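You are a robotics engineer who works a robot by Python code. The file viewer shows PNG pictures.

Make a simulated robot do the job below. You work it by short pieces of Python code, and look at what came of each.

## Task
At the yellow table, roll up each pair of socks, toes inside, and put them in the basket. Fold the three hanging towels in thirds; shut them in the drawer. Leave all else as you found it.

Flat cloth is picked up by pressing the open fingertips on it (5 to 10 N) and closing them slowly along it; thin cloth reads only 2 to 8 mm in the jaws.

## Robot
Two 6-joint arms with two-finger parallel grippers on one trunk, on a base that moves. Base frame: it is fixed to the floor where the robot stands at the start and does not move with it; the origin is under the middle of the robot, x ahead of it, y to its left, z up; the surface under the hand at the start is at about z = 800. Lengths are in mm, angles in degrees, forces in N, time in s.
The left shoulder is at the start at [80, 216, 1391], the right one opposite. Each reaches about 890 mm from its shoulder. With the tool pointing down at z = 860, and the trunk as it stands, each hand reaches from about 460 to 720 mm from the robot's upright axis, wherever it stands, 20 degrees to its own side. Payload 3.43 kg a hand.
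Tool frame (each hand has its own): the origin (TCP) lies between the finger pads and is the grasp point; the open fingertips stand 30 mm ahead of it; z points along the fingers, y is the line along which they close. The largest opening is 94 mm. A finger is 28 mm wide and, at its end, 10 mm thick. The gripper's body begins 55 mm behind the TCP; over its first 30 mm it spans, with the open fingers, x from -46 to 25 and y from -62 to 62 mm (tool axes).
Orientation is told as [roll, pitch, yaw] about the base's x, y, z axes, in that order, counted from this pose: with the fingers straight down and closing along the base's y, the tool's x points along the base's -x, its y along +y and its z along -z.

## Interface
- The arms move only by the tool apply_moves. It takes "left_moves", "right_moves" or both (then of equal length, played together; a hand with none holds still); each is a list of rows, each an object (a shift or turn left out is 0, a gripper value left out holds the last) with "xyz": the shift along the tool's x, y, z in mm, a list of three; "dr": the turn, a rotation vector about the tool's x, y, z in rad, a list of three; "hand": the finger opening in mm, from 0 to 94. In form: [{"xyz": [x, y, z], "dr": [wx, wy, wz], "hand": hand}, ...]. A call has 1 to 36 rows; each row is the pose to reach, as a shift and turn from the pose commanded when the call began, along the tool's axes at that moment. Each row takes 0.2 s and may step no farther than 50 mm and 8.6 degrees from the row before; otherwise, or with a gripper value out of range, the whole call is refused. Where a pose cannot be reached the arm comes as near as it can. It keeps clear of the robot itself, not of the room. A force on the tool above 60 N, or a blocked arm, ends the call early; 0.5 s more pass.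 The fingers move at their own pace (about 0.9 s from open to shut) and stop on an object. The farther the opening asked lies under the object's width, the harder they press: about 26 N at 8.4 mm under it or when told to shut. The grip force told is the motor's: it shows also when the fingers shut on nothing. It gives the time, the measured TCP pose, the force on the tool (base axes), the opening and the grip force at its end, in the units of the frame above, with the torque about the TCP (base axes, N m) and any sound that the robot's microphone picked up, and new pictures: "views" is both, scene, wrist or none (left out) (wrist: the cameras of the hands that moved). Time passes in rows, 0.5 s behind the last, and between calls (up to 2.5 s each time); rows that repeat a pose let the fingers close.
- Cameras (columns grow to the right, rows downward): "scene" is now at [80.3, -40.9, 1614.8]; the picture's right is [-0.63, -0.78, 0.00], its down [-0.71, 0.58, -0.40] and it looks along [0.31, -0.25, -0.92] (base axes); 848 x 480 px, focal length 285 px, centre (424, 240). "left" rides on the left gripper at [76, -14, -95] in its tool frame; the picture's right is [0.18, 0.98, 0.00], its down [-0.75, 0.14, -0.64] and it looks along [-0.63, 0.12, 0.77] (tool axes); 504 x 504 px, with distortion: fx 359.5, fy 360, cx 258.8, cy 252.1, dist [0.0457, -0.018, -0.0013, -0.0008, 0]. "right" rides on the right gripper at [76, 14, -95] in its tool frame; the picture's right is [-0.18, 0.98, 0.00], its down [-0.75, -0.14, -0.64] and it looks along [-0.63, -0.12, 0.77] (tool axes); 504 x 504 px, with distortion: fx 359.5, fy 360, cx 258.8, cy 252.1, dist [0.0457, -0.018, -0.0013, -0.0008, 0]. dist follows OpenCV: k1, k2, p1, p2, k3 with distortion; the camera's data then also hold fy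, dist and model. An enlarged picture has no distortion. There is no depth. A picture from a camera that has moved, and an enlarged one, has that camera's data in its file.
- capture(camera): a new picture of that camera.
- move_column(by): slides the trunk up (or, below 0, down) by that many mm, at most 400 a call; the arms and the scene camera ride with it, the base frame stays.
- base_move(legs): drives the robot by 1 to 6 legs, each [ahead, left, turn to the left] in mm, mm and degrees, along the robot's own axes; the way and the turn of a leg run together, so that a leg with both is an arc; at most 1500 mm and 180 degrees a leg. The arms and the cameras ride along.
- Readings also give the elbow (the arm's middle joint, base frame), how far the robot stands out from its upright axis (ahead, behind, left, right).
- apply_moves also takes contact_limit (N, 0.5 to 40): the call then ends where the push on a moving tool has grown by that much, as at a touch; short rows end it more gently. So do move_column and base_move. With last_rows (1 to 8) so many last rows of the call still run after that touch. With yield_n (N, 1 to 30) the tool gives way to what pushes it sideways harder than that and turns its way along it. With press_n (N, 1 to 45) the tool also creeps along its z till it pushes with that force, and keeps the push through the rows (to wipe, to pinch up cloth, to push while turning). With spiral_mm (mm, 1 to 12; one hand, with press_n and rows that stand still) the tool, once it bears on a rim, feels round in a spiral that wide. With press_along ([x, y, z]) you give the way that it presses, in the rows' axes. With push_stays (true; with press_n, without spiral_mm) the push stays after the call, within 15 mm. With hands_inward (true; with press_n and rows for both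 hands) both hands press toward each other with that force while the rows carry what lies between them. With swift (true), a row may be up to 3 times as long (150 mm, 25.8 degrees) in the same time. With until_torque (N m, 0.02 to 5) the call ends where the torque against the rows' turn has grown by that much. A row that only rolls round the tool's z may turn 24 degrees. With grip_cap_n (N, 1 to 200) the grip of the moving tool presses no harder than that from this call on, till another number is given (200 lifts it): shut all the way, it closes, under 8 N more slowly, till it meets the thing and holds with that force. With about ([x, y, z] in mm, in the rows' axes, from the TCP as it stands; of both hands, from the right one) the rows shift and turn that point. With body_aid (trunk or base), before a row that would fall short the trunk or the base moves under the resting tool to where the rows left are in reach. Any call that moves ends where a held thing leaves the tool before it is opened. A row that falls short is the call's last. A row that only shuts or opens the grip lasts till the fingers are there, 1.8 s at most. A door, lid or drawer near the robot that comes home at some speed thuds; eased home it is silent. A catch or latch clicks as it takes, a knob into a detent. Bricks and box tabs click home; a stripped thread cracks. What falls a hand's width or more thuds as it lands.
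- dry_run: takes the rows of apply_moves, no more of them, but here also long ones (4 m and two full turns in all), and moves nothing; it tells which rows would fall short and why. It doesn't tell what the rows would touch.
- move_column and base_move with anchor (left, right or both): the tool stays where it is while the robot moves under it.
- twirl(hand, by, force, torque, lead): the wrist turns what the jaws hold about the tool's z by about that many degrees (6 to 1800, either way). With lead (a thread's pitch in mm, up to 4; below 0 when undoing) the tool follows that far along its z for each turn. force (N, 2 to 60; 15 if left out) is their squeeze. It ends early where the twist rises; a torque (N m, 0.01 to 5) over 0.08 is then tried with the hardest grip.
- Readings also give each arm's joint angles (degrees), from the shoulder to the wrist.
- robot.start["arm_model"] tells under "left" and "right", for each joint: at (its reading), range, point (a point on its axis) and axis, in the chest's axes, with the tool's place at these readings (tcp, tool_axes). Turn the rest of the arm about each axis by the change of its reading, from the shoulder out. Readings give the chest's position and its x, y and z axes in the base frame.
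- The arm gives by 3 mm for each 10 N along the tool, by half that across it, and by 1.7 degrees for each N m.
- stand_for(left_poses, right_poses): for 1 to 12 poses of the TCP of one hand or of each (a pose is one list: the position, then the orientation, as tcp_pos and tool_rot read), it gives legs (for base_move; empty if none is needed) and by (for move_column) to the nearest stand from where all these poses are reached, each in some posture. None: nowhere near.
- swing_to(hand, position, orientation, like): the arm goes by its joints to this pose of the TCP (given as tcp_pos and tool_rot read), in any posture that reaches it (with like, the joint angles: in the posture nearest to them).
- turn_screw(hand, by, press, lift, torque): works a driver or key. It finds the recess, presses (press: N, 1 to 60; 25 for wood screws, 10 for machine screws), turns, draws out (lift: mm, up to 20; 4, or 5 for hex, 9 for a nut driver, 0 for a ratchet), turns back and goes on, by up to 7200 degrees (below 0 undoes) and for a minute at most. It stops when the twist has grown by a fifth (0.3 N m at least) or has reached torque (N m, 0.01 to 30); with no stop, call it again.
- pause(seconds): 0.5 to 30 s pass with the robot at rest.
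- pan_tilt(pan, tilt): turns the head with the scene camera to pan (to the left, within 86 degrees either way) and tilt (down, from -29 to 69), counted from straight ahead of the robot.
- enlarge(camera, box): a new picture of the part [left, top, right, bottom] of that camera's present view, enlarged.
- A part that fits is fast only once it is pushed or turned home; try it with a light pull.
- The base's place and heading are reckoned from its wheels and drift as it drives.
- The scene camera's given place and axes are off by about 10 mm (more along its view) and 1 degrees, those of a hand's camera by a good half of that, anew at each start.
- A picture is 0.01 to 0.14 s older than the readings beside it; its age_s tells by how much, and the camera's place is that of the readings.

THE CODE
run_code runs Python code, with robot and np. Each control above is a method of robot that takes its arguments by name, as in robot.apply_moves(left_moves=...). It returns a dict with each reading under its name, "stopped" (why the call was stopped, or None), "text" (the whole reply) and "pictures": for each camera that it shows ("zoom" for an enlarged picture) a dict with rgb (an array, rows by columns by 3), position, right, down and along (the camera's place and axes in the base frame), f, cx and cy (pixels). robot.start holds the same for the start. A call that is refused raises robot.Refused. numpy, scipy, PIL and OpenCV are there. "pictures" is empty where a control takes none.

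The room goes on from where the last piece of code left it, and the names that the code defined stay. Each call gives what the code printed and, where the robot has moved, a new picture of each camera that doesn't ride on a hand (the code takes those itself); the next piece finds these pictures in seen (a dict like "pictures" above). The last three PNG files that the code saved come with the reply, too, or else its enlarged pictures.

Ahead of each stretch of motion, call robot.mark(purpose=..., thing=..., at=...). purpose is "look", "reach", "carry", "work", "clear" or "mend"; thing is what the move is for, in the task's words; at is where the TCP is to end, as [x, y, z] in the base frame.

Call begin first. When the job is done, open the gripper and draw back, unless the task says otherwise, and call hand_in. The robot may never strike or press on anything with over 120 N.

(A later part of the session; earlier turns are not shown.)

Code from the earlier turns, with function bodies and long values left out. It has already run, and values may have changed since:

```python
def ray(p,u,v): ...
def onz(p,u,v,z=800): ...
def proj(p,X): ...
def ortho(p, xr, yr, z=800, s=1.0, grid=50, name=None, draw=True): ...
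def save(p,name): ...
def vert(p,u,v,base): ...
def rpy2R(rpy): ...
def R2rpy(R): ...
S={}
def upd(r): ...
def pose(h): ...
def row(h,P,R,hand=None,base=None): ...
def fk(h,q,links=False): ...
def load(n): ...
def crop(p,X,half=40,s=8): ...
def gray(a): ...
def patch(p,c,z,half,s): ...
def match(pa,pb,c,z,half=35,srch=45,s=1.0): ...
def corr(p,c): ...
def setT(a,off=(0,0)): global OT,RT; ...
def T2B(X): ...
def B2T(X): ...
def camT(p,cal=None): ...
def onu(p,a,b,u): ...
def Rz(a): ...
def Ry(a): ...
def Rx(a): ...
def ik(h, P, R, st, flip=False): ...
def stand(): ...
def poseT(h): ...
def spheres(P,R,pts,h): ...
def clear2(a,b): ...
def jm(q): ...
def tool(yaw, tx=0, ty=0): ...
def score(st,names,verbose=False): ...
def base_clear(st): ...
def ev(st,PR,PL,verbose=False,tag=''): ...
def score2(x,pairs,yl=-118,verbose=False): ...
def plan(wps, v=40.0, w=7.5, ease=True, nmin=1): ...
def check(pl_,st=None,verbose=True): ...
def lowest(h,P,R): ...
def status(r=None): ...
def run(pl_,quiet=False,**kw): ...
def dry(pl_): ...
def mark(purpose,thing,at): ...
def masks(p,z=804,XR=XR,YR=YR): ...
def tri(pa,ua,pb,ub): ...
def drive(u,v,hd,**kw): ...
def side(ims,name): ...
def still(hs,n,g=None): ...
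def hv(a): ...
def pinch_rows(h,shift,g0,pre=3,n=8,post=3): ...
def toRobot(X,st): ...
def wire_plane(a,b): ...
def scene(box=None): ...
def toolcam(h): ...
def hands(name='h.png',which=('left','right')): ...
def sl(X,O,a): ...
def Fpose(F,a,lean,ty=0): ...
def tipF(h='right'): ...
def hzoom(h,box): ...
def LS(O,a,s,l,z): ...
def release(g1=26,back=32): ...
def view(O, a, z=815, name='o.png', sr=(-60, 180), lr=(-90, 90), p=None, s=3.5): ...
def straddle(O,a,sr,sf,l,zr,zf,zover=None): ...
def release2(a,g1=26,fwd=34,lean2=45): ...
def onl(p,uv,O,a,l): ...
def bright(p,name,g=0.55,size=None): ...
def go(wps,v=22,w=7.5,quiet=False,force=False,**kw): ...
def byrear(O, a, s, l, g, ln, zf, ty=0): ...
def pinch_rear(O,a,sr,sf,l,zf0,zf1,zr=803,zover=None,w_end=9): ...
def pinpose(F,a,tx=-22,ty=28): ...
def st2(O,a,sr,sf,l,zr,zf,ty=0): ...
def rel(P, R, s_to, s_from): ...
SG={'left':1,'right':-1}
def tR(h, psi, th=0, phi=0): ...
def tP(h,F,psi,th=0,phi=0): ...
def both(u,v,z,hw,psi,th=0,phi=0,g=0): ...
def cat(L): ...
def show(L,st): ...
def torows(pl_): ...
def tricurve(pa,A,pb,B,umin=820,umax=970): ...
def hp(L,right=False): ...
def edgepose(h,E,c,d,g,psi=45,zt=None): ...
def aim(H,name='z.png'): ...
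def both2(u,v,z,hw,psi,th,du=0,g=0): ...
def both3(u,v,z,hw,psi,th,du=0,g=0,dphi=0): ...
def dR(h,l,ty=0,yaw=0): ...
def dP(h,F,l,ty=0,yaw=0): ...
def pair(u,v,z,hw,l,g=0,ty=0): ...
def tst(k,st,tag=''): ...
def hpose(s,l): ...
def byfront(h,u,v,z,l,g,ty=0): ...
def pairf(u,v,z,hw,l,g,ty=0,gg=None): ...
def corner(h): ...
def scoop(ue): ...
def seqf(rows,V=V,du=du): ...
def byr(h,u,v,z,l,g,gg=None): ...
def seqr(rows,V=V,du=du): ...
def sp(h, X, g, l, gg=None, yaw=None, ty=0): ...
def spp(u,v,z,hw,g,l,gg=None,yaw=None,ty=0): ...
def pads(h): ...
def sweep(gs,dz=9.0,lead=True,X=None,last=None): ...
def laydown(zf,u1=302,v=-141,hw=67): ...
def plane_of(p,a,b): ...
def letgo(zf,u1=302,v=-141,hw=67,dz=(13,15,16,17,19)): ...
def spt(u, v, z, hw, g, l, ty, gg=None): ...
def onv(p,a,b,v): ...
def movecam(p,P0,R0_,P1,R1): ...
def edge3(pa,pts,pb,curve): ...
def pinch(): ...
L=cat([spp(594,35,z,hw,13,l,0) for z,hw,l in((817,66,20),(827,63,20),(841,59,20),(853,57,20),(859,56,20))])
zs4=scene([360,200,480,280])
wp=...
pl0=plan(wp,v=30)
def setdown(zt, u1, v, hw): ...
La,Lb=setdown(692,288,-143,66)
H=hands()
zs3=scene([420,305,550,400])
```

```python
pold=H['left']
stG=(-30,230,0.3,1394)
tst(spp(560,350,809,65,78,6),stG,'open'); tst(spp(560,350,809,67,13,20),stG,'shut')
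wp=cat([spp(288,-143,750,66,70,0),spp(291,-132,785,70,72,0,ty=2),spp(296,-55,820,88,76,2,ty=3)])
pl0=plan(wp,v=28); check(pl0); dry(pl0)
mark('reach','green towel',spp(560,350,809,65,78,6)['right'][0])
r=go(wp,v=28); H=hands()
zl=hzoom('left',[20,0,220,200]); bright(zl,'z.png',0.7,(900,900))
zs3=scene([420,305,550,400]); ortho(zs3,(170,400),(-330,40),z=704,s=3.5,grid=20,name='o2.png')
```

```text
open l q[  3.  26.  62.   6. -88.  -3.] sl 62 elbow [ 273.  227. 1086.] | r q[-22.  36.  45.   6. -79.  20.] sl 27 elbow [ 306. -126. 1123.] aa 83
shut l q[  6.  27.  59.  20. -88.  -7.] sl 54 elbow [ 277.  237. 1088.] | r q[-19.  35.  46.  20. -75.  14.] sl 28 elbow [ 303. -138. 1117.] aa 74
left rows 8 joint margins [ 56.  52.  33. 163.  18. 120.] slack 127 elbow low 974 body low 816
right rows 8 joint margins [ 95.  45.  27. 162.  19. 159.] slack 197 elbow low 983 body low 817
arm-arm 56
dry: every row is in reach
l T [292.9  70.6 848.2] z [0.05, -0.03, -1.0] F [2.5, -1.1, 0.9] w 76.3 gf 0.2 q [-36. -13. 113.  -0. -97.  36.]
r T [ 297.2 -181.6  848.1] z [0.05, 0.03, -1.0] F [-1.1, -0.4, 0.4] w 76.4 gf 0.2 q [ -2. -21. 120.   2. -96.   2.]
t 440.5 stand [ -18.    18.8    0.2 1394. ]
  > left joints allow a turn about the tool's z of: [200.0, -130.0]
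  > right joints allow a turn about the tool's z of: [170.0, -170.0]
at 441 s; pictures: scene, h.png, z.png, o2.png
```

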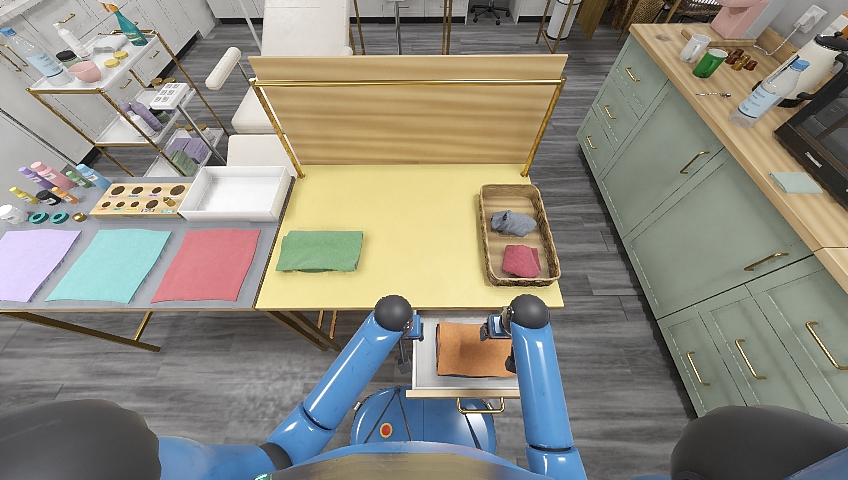

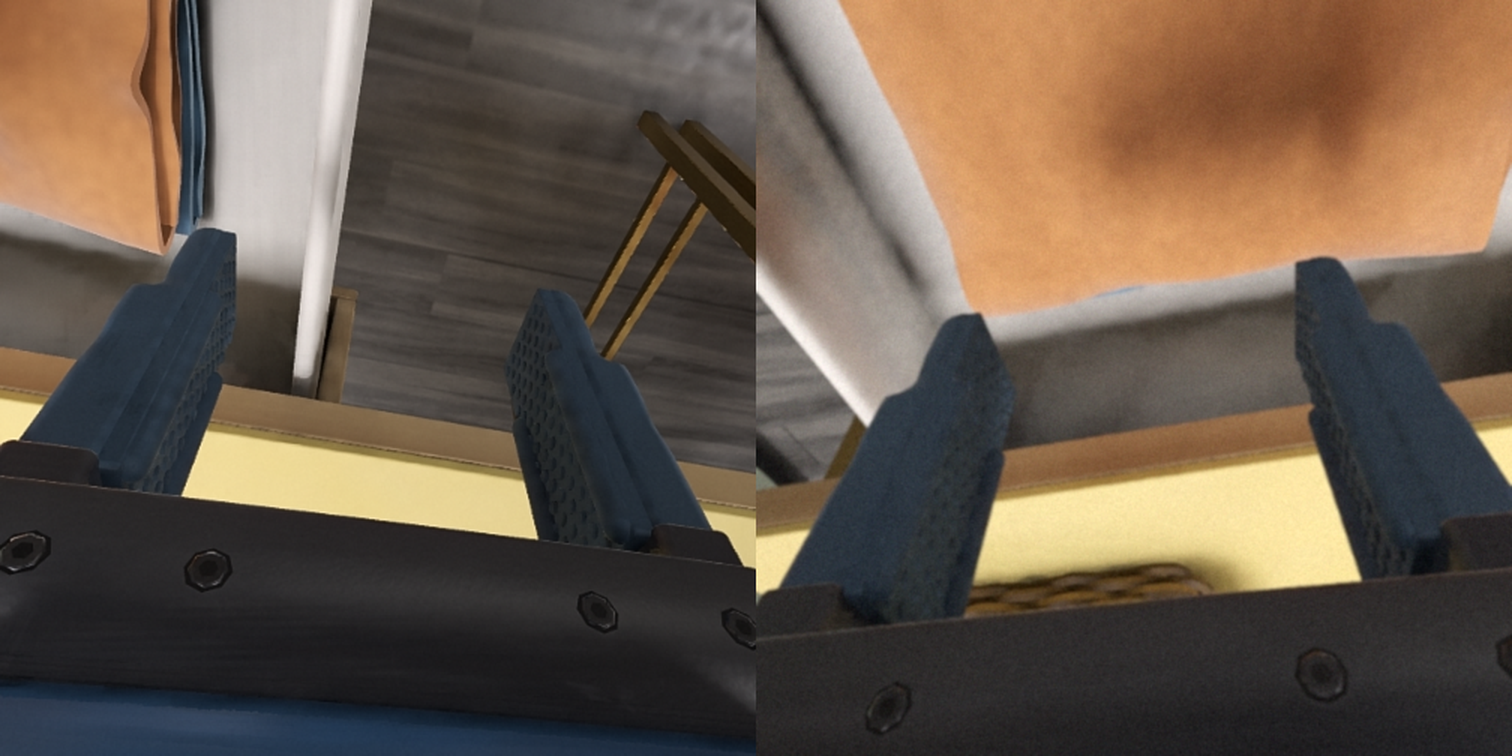

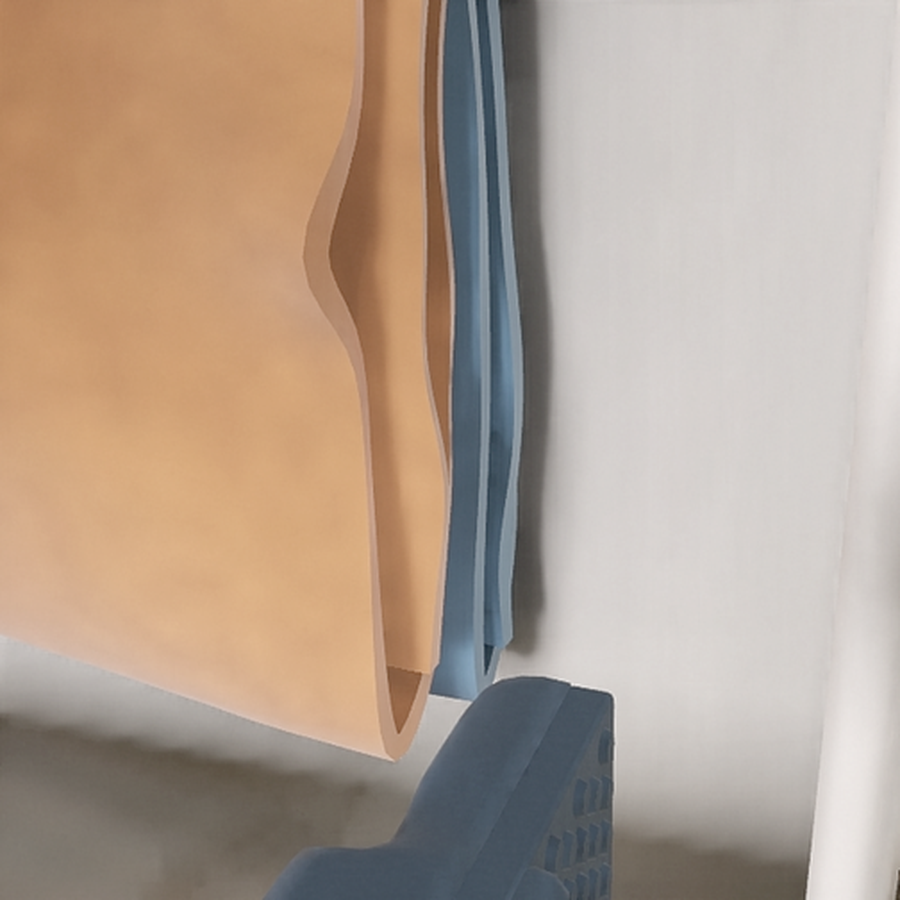

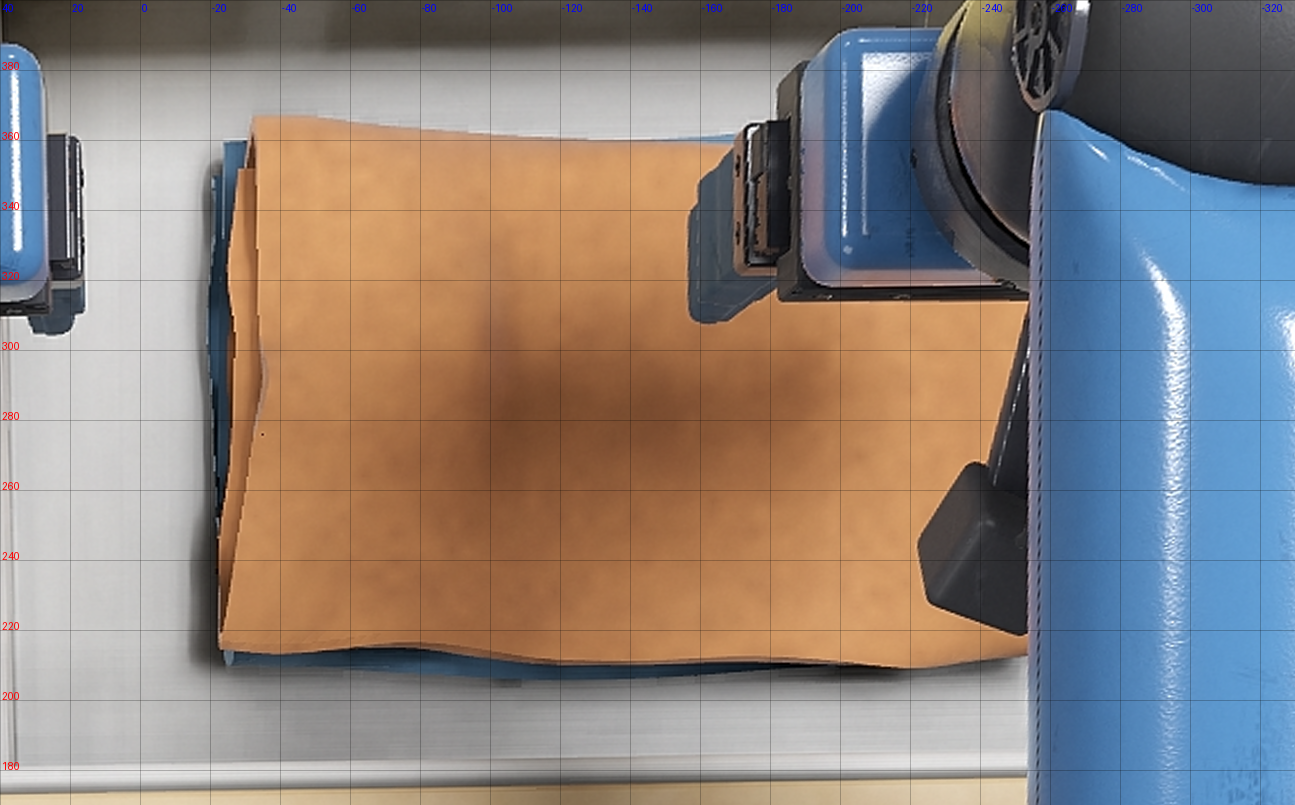

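```python
k=zl['rgb'].shape[1]/900
eo=np.array([(553,20),(520,110),(475,195),(440,260),(408,345),(392,400),(372,478)])/1.5
for x in edge3(zl,np.array([(358,5),(350,100),(305,250),(358,400),(372,600),(385,755)])*k,pold,eo): print([float(a) for a in x])
st=stand(); d=np.array(stG[:2])-np.array(st[:2])
wp=cat([spp(335,-15,852,76,78,3,ty=3),spp(430,55,862,68,78,4,ty=1),spp(560-d[0],351-d[1],846,64,78,5.5)])
r=go(wp,v=36,quiet=True)
r=drive(*stG[:3]); H=hands()
zs4=scene([290,190,440,290]); ortho(zs4,(440,700),(160,560),z=812,s=3,grid=20,name='o.png')
```

```text
[265.3, -26.4, 706.7, 0.07]
[275.6, -28.2, 706.5, 0.14]
[290.9, -31.4, 716.3, 0.16]
[312.3, -29.9, 707.1, 0.06]
[341.1, -29.6, 708.6, 0.07]
[367.0, -29.0, 708.9, 0.94]
l T [558.5 463.9 870.4] z [0.0, -0.1, -0.99] F [0.7, -0.2, 1.2] w 76.3 gf 0.0 q [  3.  26.  69.   6. -95.  -2.]
r T [562.7 251.  872. ] z [0.0, 0.1, -1.0] F [0.2, 0.6, 0.0] w 76.4 gf 0.1 q [-22.  34.  55.   5. -87.  21.]
t 446.4 stand [ -29.1  233.7    0.5 1394. ]
at 446 s; pictures: scene, h.png, o.png
```

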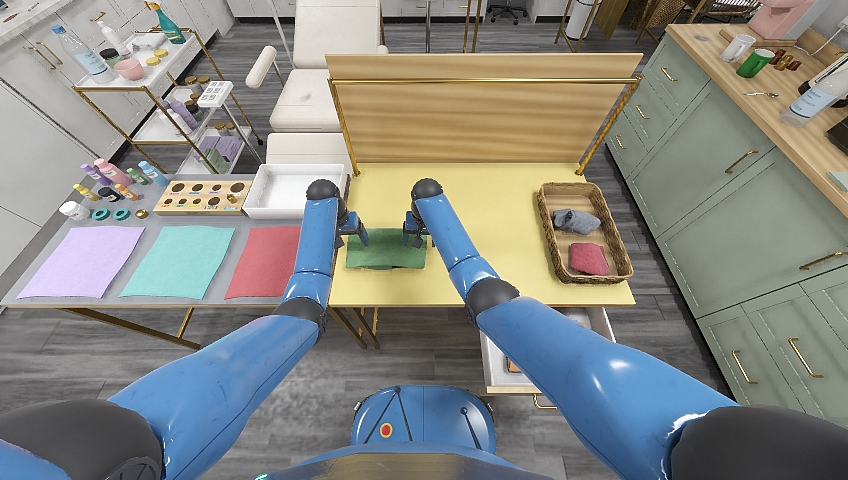

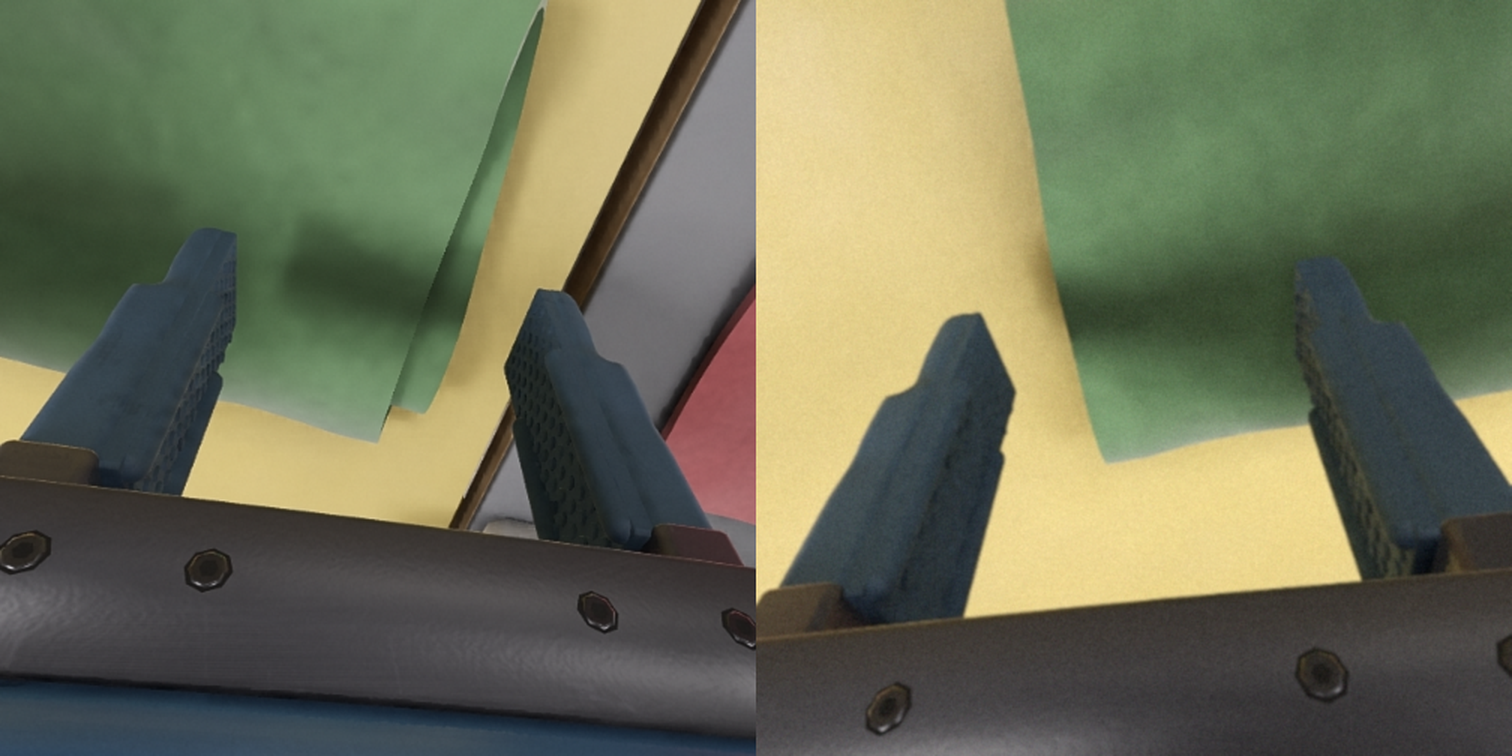

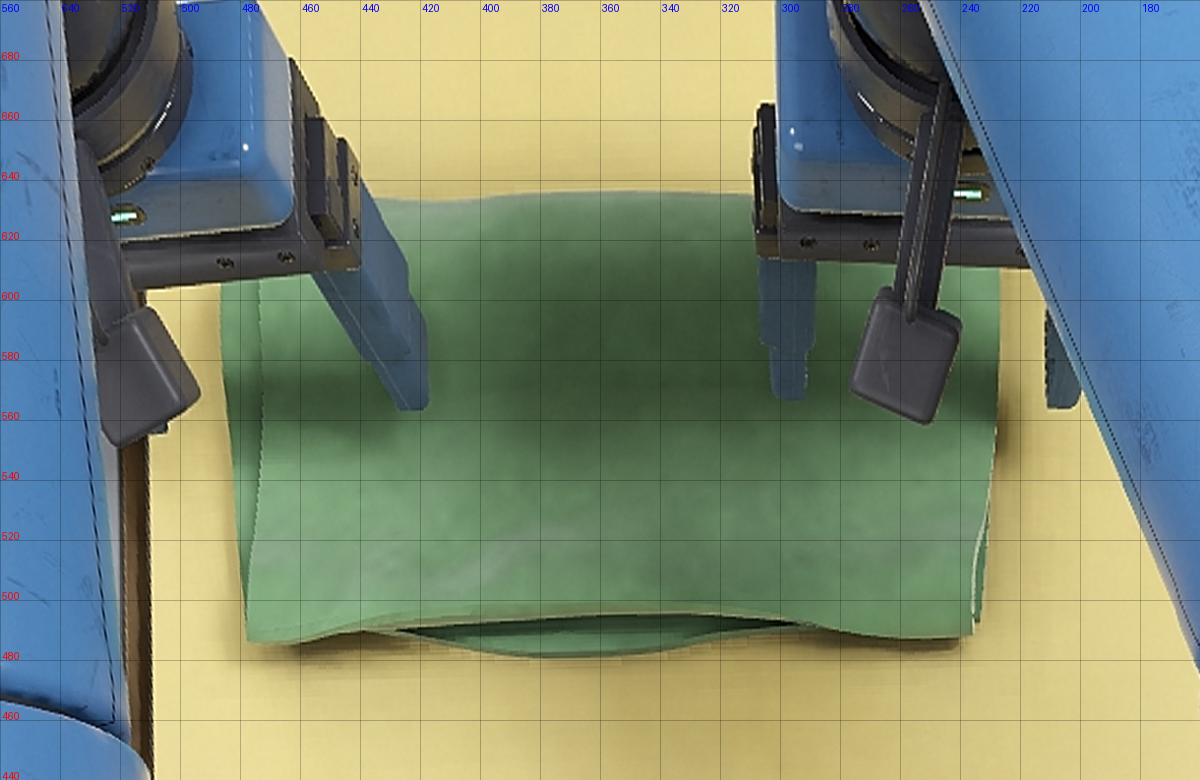

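```python
pl_,pr_=H['left'],H['right']
for nm,p_,pts in (('L B',pl_,[(533,70,807),(503,180,807),(478,270,807),(455,350,807),(425,413,807)]),('L A',pl_,[(512,75,816),(478,165,814),(445,255,814),(412,345,814),(378,442,818)]),
                  ('R A',pr_,[(250,5,817),(270,120,814),(292,240,813),(318,350,814),(352,463,818)]),('table edge',pl_,[(655,95,800),(600,210,800),(565,285,800),(480,470,800)])):
    print(nm,[onz(p_,a/1.5,b/1.5,z).round(0).tolist() for a,b,z in pts])
for h in SG: print(h,pads(h))
```

```text
L B [[503.0, 483.0, 807.0], [530.0, 486.0, 807.0], [559.0, 488.0, 807.0], [591.0, 491.0, 807.0], [623.0, 489.0, 807.0]]
L A [[504.0, 477.0, 816.0], [526.0, 477.0, 814.0], [553.0, 476.0, 814.0], [588.0, 475.0, 814.0], [634.0, 473.0, 818.0]]
R A [[491.0, 238.0, 817.0], [514.0, 235.0, 814.0], [545.0, 232.0, 813.0], [583.0, 230.0, 814.0], [634.0, 230.0, 818.0]]
table edge [[502.0, 517.0, 800.0], [534.0, 518.0, 800.0], [560.0, 519.0, 800.0], [655.0, 523.0, 800.0]]
left ([559.7, 422.9, 844.4], [557.5, 498.8, 836.7], [557.2, 508.7, 835.7])
right ([561.9, 291.9, 845.8], [563.5, 215.8, 838.5], [563.8, 205.9, 837.5])
at 446 s; pictures: none, as the robot has not moved
```

```python
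L=cat([spp(560.5,357.5,z,63,78,5.7) for z in(834,821,812,808,807.7)]); dry(L)
r=run(L); H=hands()
for h in SG: print(h,pads(h),np.array(S[h+'_ft_force']),np.array(S[h+'_torque']))
```

```text
dry: every row is in reach
l T [559.1 460.9 835.9] z [0.01, -0.11, -0.99] F [-0.5, 0.1, 7.6] w 76.3 gf 0.1 q [  3.  26.  62.   6. -88.  -3.]
r T [562.4 251.4 835.8] z [0.0, 0.1, -0.99] F [0.1, 0.8, 4.9] w 76.4 gf 0.5 q [-22.  36.  45.   6. -79.  21.]
t 447.7 stand [ -29.8  231.4    0.4 1394.1]
  > left joints allow a turn about the tool's z of: [170.0, -170.0]
  > right joints allow a turn about the tool's z of: [150.0, -190.0]
left ([560.0, 419.8, 810.1], [558.5, 495.7, 802.0], [558.3, 505.6, 801.0]) [-0.5  0.1  7.6] [-0.  0.  0.]
right ([561.7, 292.5, 809.9], [563.3, 216.5, 802.0], [563.5, 206.6, 801.0]) [0.1 0.8 4.9] [ 0.1 -0.3  0.2]
at 448 s; pictures: scene, h.png
```

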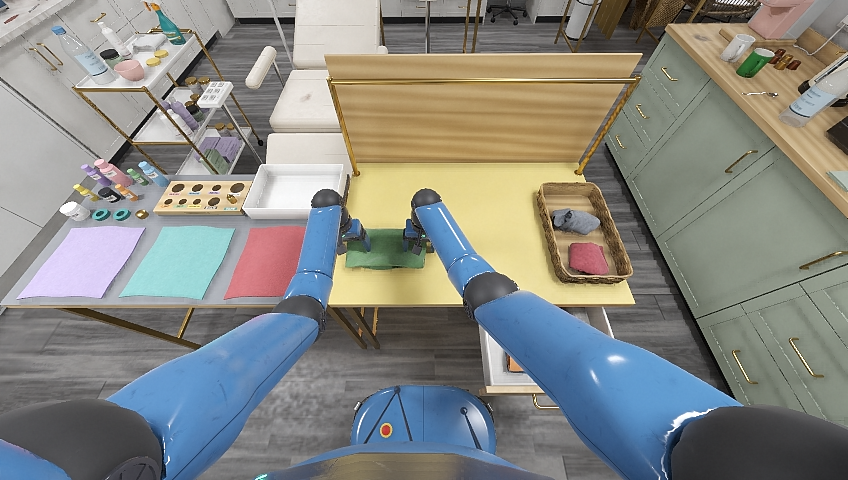

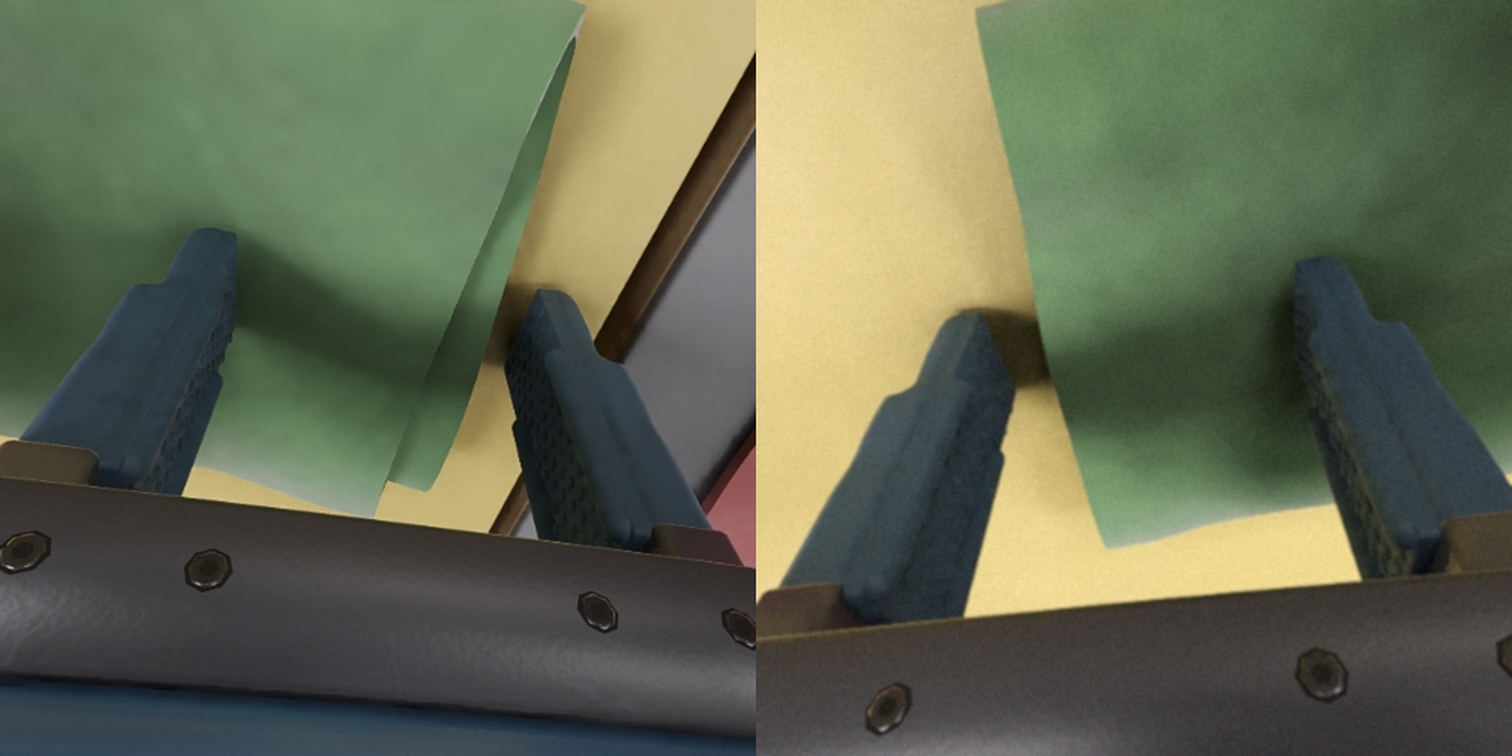

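```python
mark('work','green towel, pinch side edges',[562,275,836])
L=pinch(); dry(L); r=run(L,quiet=True)
print(S['left_gripper_width'],S['right_gripper_width'],pads('left'),pads('right'))
assert min(S['left_gripper_width'],S['right_gripper_width'])>9.5 and not r['stopped']
mark('carry','green towel',[290,-220,750])
vc=(pads('left')[0][1]+pads('right')[0][1])/2
L=cat([spp(561,vc,z,hw,13,l,0) for z,hw,l in((817,65.5,20),(827,63,20),(841,59,20),(853,57,20),(860,56,20))]); dry(L)
r=run(L); H=hands()
zs4=scene([325,205,445,285]); bright(zs4,'z2.png',0.8,(1400,792))
```

```text
dry: every row is in reach
10.9 13.4 ([560.0, 422.9, 809.9], [559.8, 433.2, 806.2], [559.7, 442.6, 802.9]) ([562.2, 289.8, 810.1], [562.3, 277.3, 805.4], [562.5, 267.9, 802.0])
dry: every row is in reach
l T [560.  428.4 883.5] z [-0.0, -0.35, -0.94] F [1.4, -0.4, 2.0] w 10.5 gf 22.8 q [  5.  26.  68.  20. -97.  -3.]
r T [562.2 286.7 883.6] z [-0.01, 0.34, -0.94] F [-0.6, -0.4, 0.7] w 12.0 gf 22.5 q [-21.  33.  57.  19. -84.  20.]
t 452.7 stand [ -28.9  231.5    0.4 1394. ]
  > left joints allow a turn about the tool's z of: [170.0, -170.0]
  > right joints allow a turn about the tool's z of: [150.0, -190.0]
at 453 s; pictures: scene, h.png, z2.png
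```

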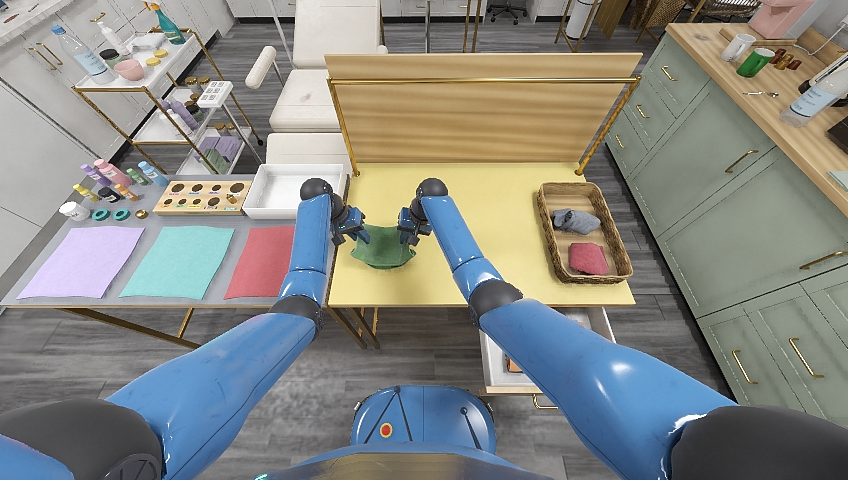

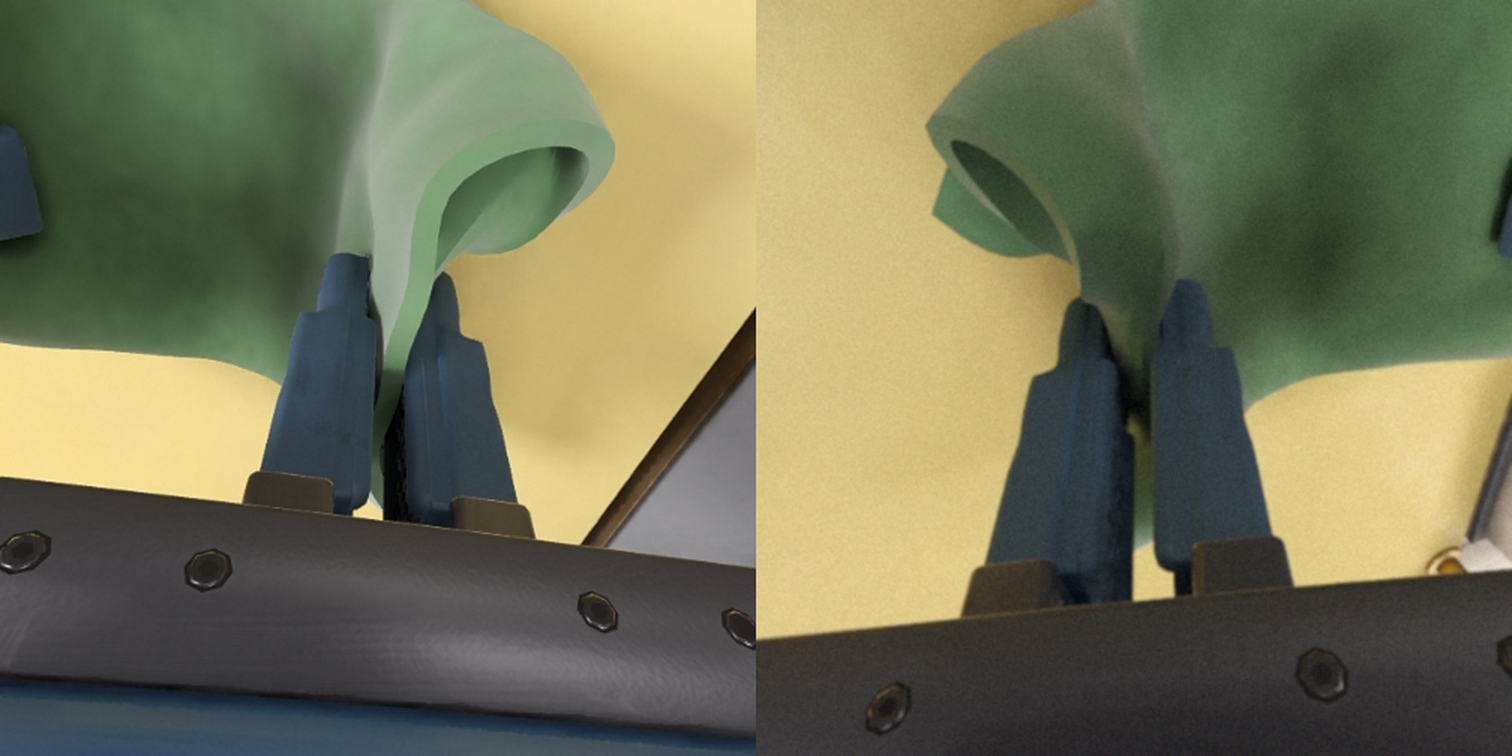

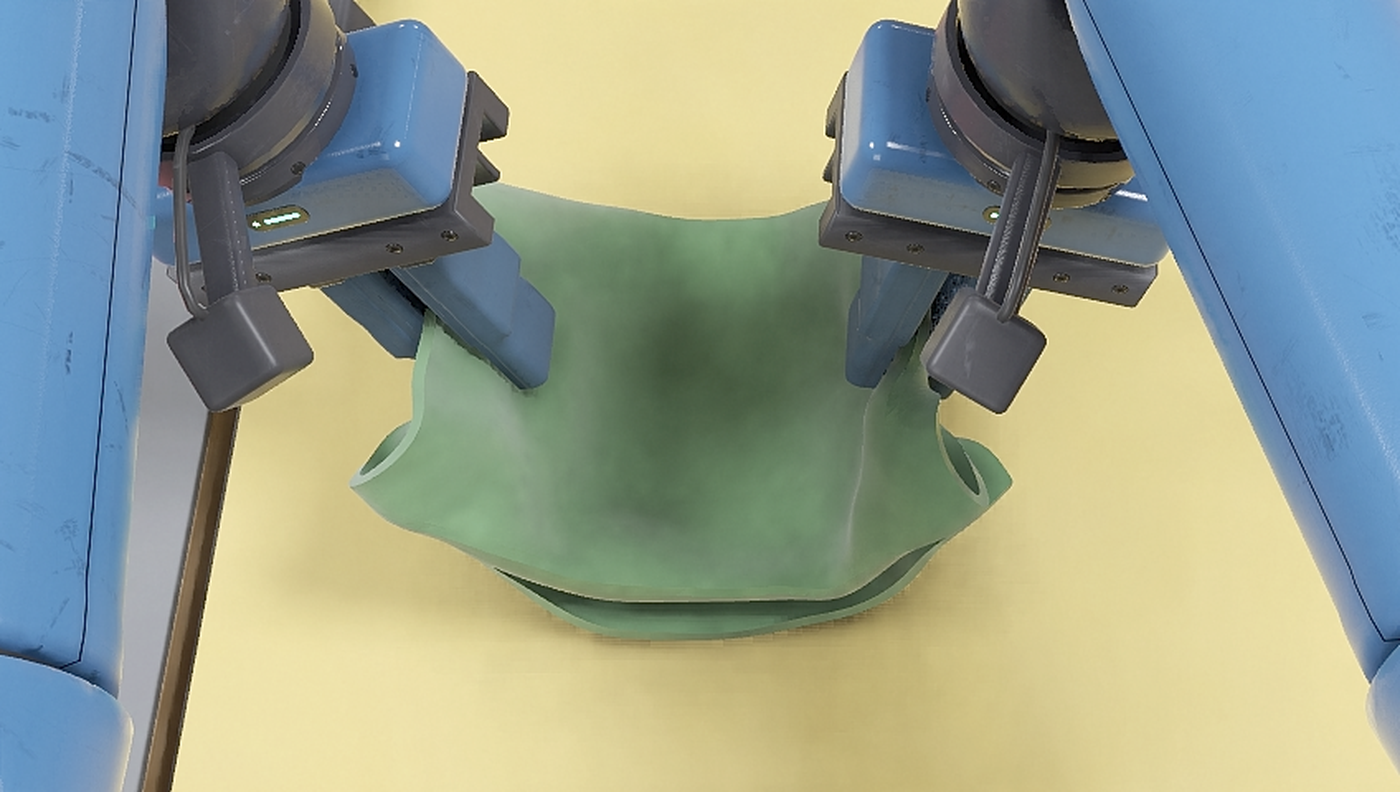

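```python
wp=cat([spp(548,340,876,56,12,20,0),spp(470,235,882,56,12,20,0,ty=1)])
r=go(wp,v=30,quiet=True)
r=drive(-78,40,0.6); H=hands()
zs3=scene([400,280,570,410]); ortho(zs3,(100,420),(-360,80),z=755,s=3,grid=20,name='o.png')
ortho(zs3,(170,400),(-330,40),z=704,s=3.5,grid=20,name='o2.png')
```

```text
l T [419.  120.3 908.1] z [0.02, -0.34, -0.94] F [-0.7, -1.3, 1.0] w 10.5 gf 22.4 q [ -10.   11.   96.   20. -101.   16.]
r T [422.6 -24.9 908.7] z [0.01, 0.34, -0.94] F [-0.2, -1.0, 0.1] w 12.0 gf 22.2 q [ -10.   11.   95.   20. -102.   14.]
t 457.3 stand [ -77.4   43.3    0.8 1394. ]
at 457 s; pictures: scene, h.png, o.png, o2.png
```

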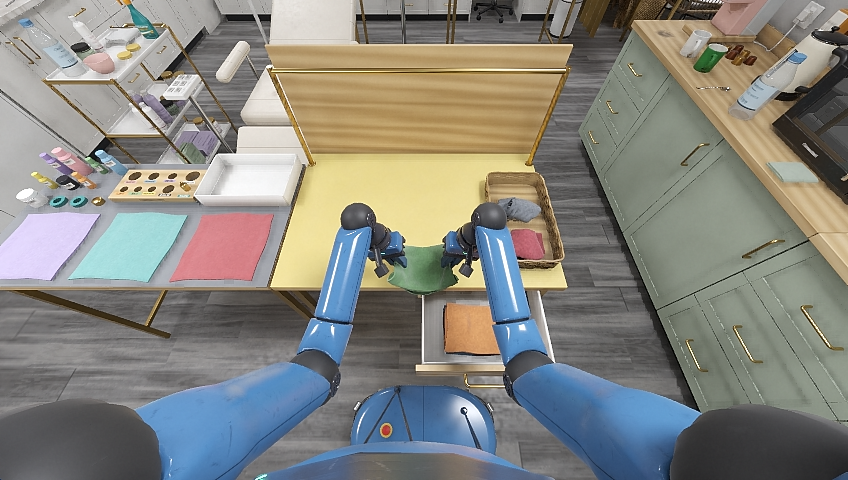

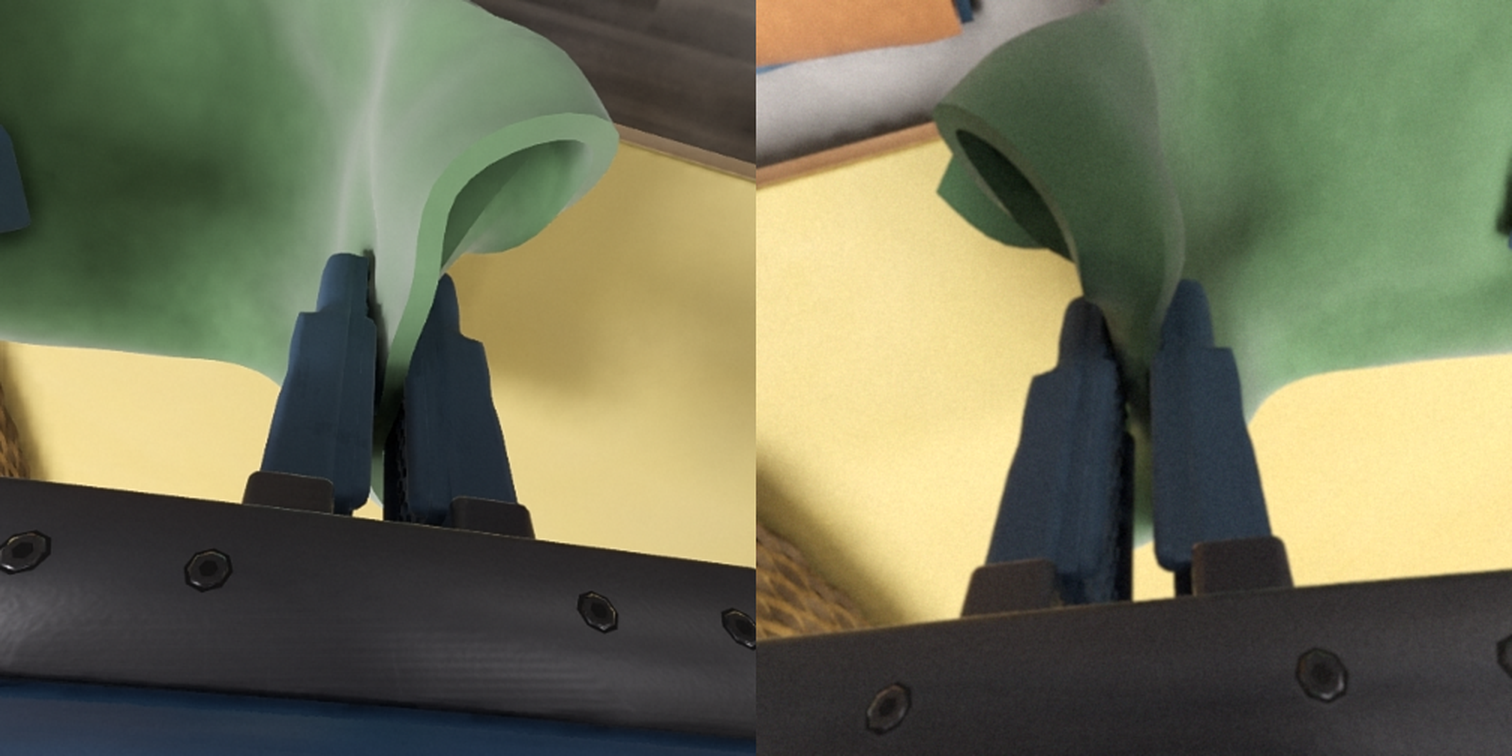

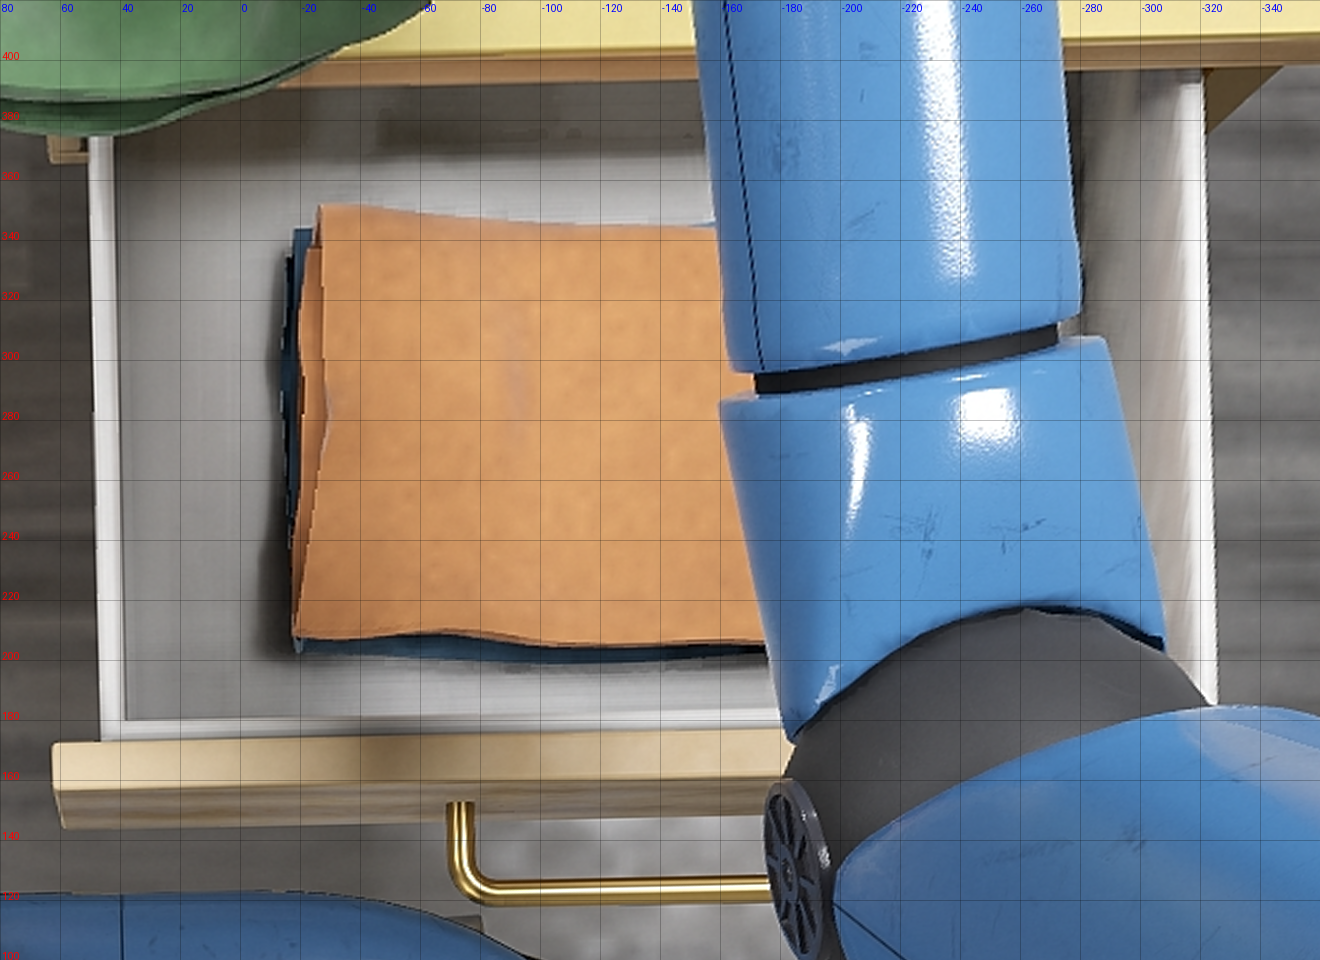

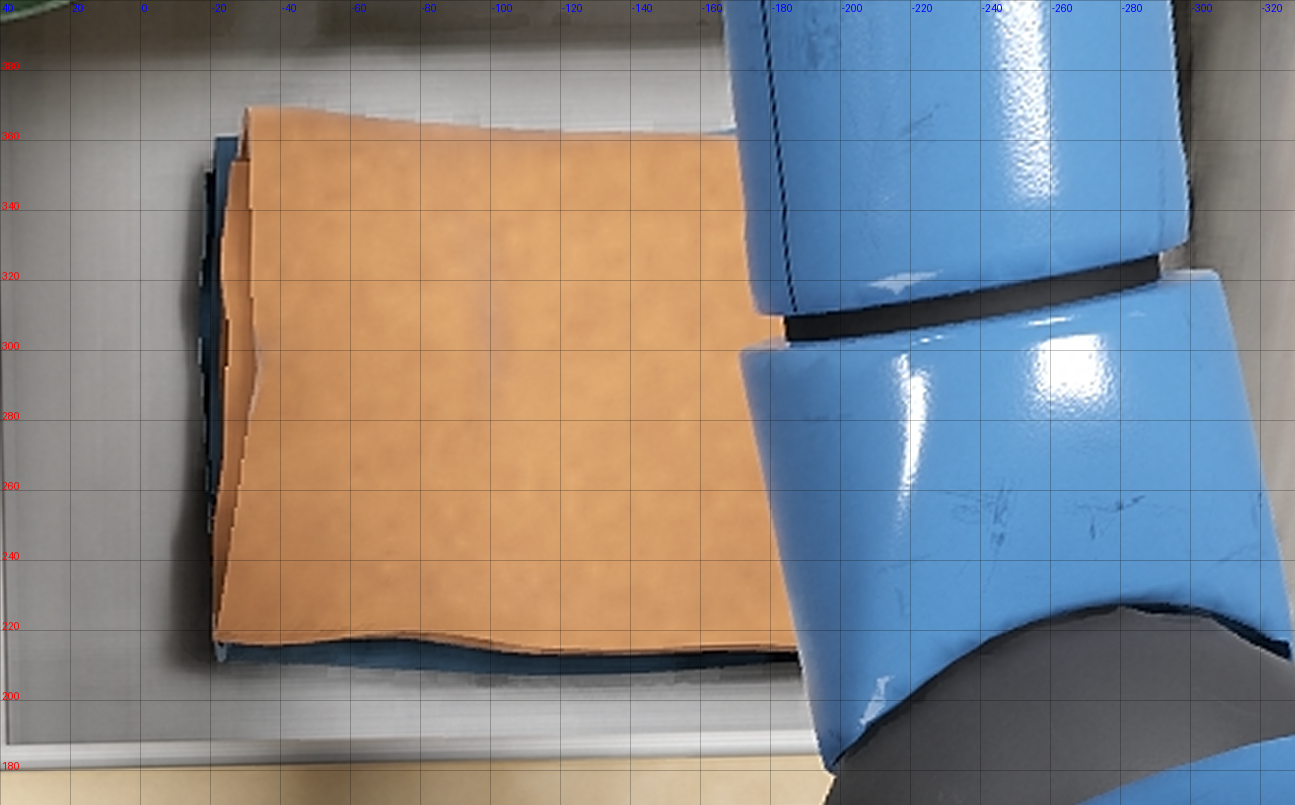

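```python
wp=cat([spp(u,v,z,56,12,20,0,ty=ty) for u,v,z,ty in((350,-45,877,2),(294,-126,862,3),(284,-141,825,2),(283,-141,780,0))])
pl0=plan(wp,v=28); check(pl0); dry(pl0)
r=go(wp,v=28); H=hands()
zs3=scene([420,280,550,380]); bright(zs3,'z2.png',0.8,(1400,792))
```

```text
left rows 12 joint margins [ 63.  69.  43. 144.  14. 127.] slack 134 elbow low 979 body low 836
right rows 12 joint margins [ 84.  56.  32. 143.   6. 151.] slack 180 elbow low 974 body low 836
arm-arm 51
dry: every row is in reach
l T [281.2 -71.5 805.9] z [0.01, -0.34, -0.94] F [0.2, 0.0, 2.2] w 10.5 gf 23.0 q [-43.   4.  86.  15. -76.  42.]
r T [ 283.5 -215.5  805.4] z [-0.01, 0.34, -0.94] F [1.1, 0.5, 2.4] w 12.0 gf 22.4 q [ 22.  -8.  99.  19. -98. -21.]
t 460.5 stand [ -78.2   39.2    0.7 1394. ]
  > left joints allow a turn about the tool's z of: [210.0, -130.0]
  > right joints allow a turn about the tool's z of: [190.0, -150.0]
at 461 s; pictures: scene, h.png, z2.png
```

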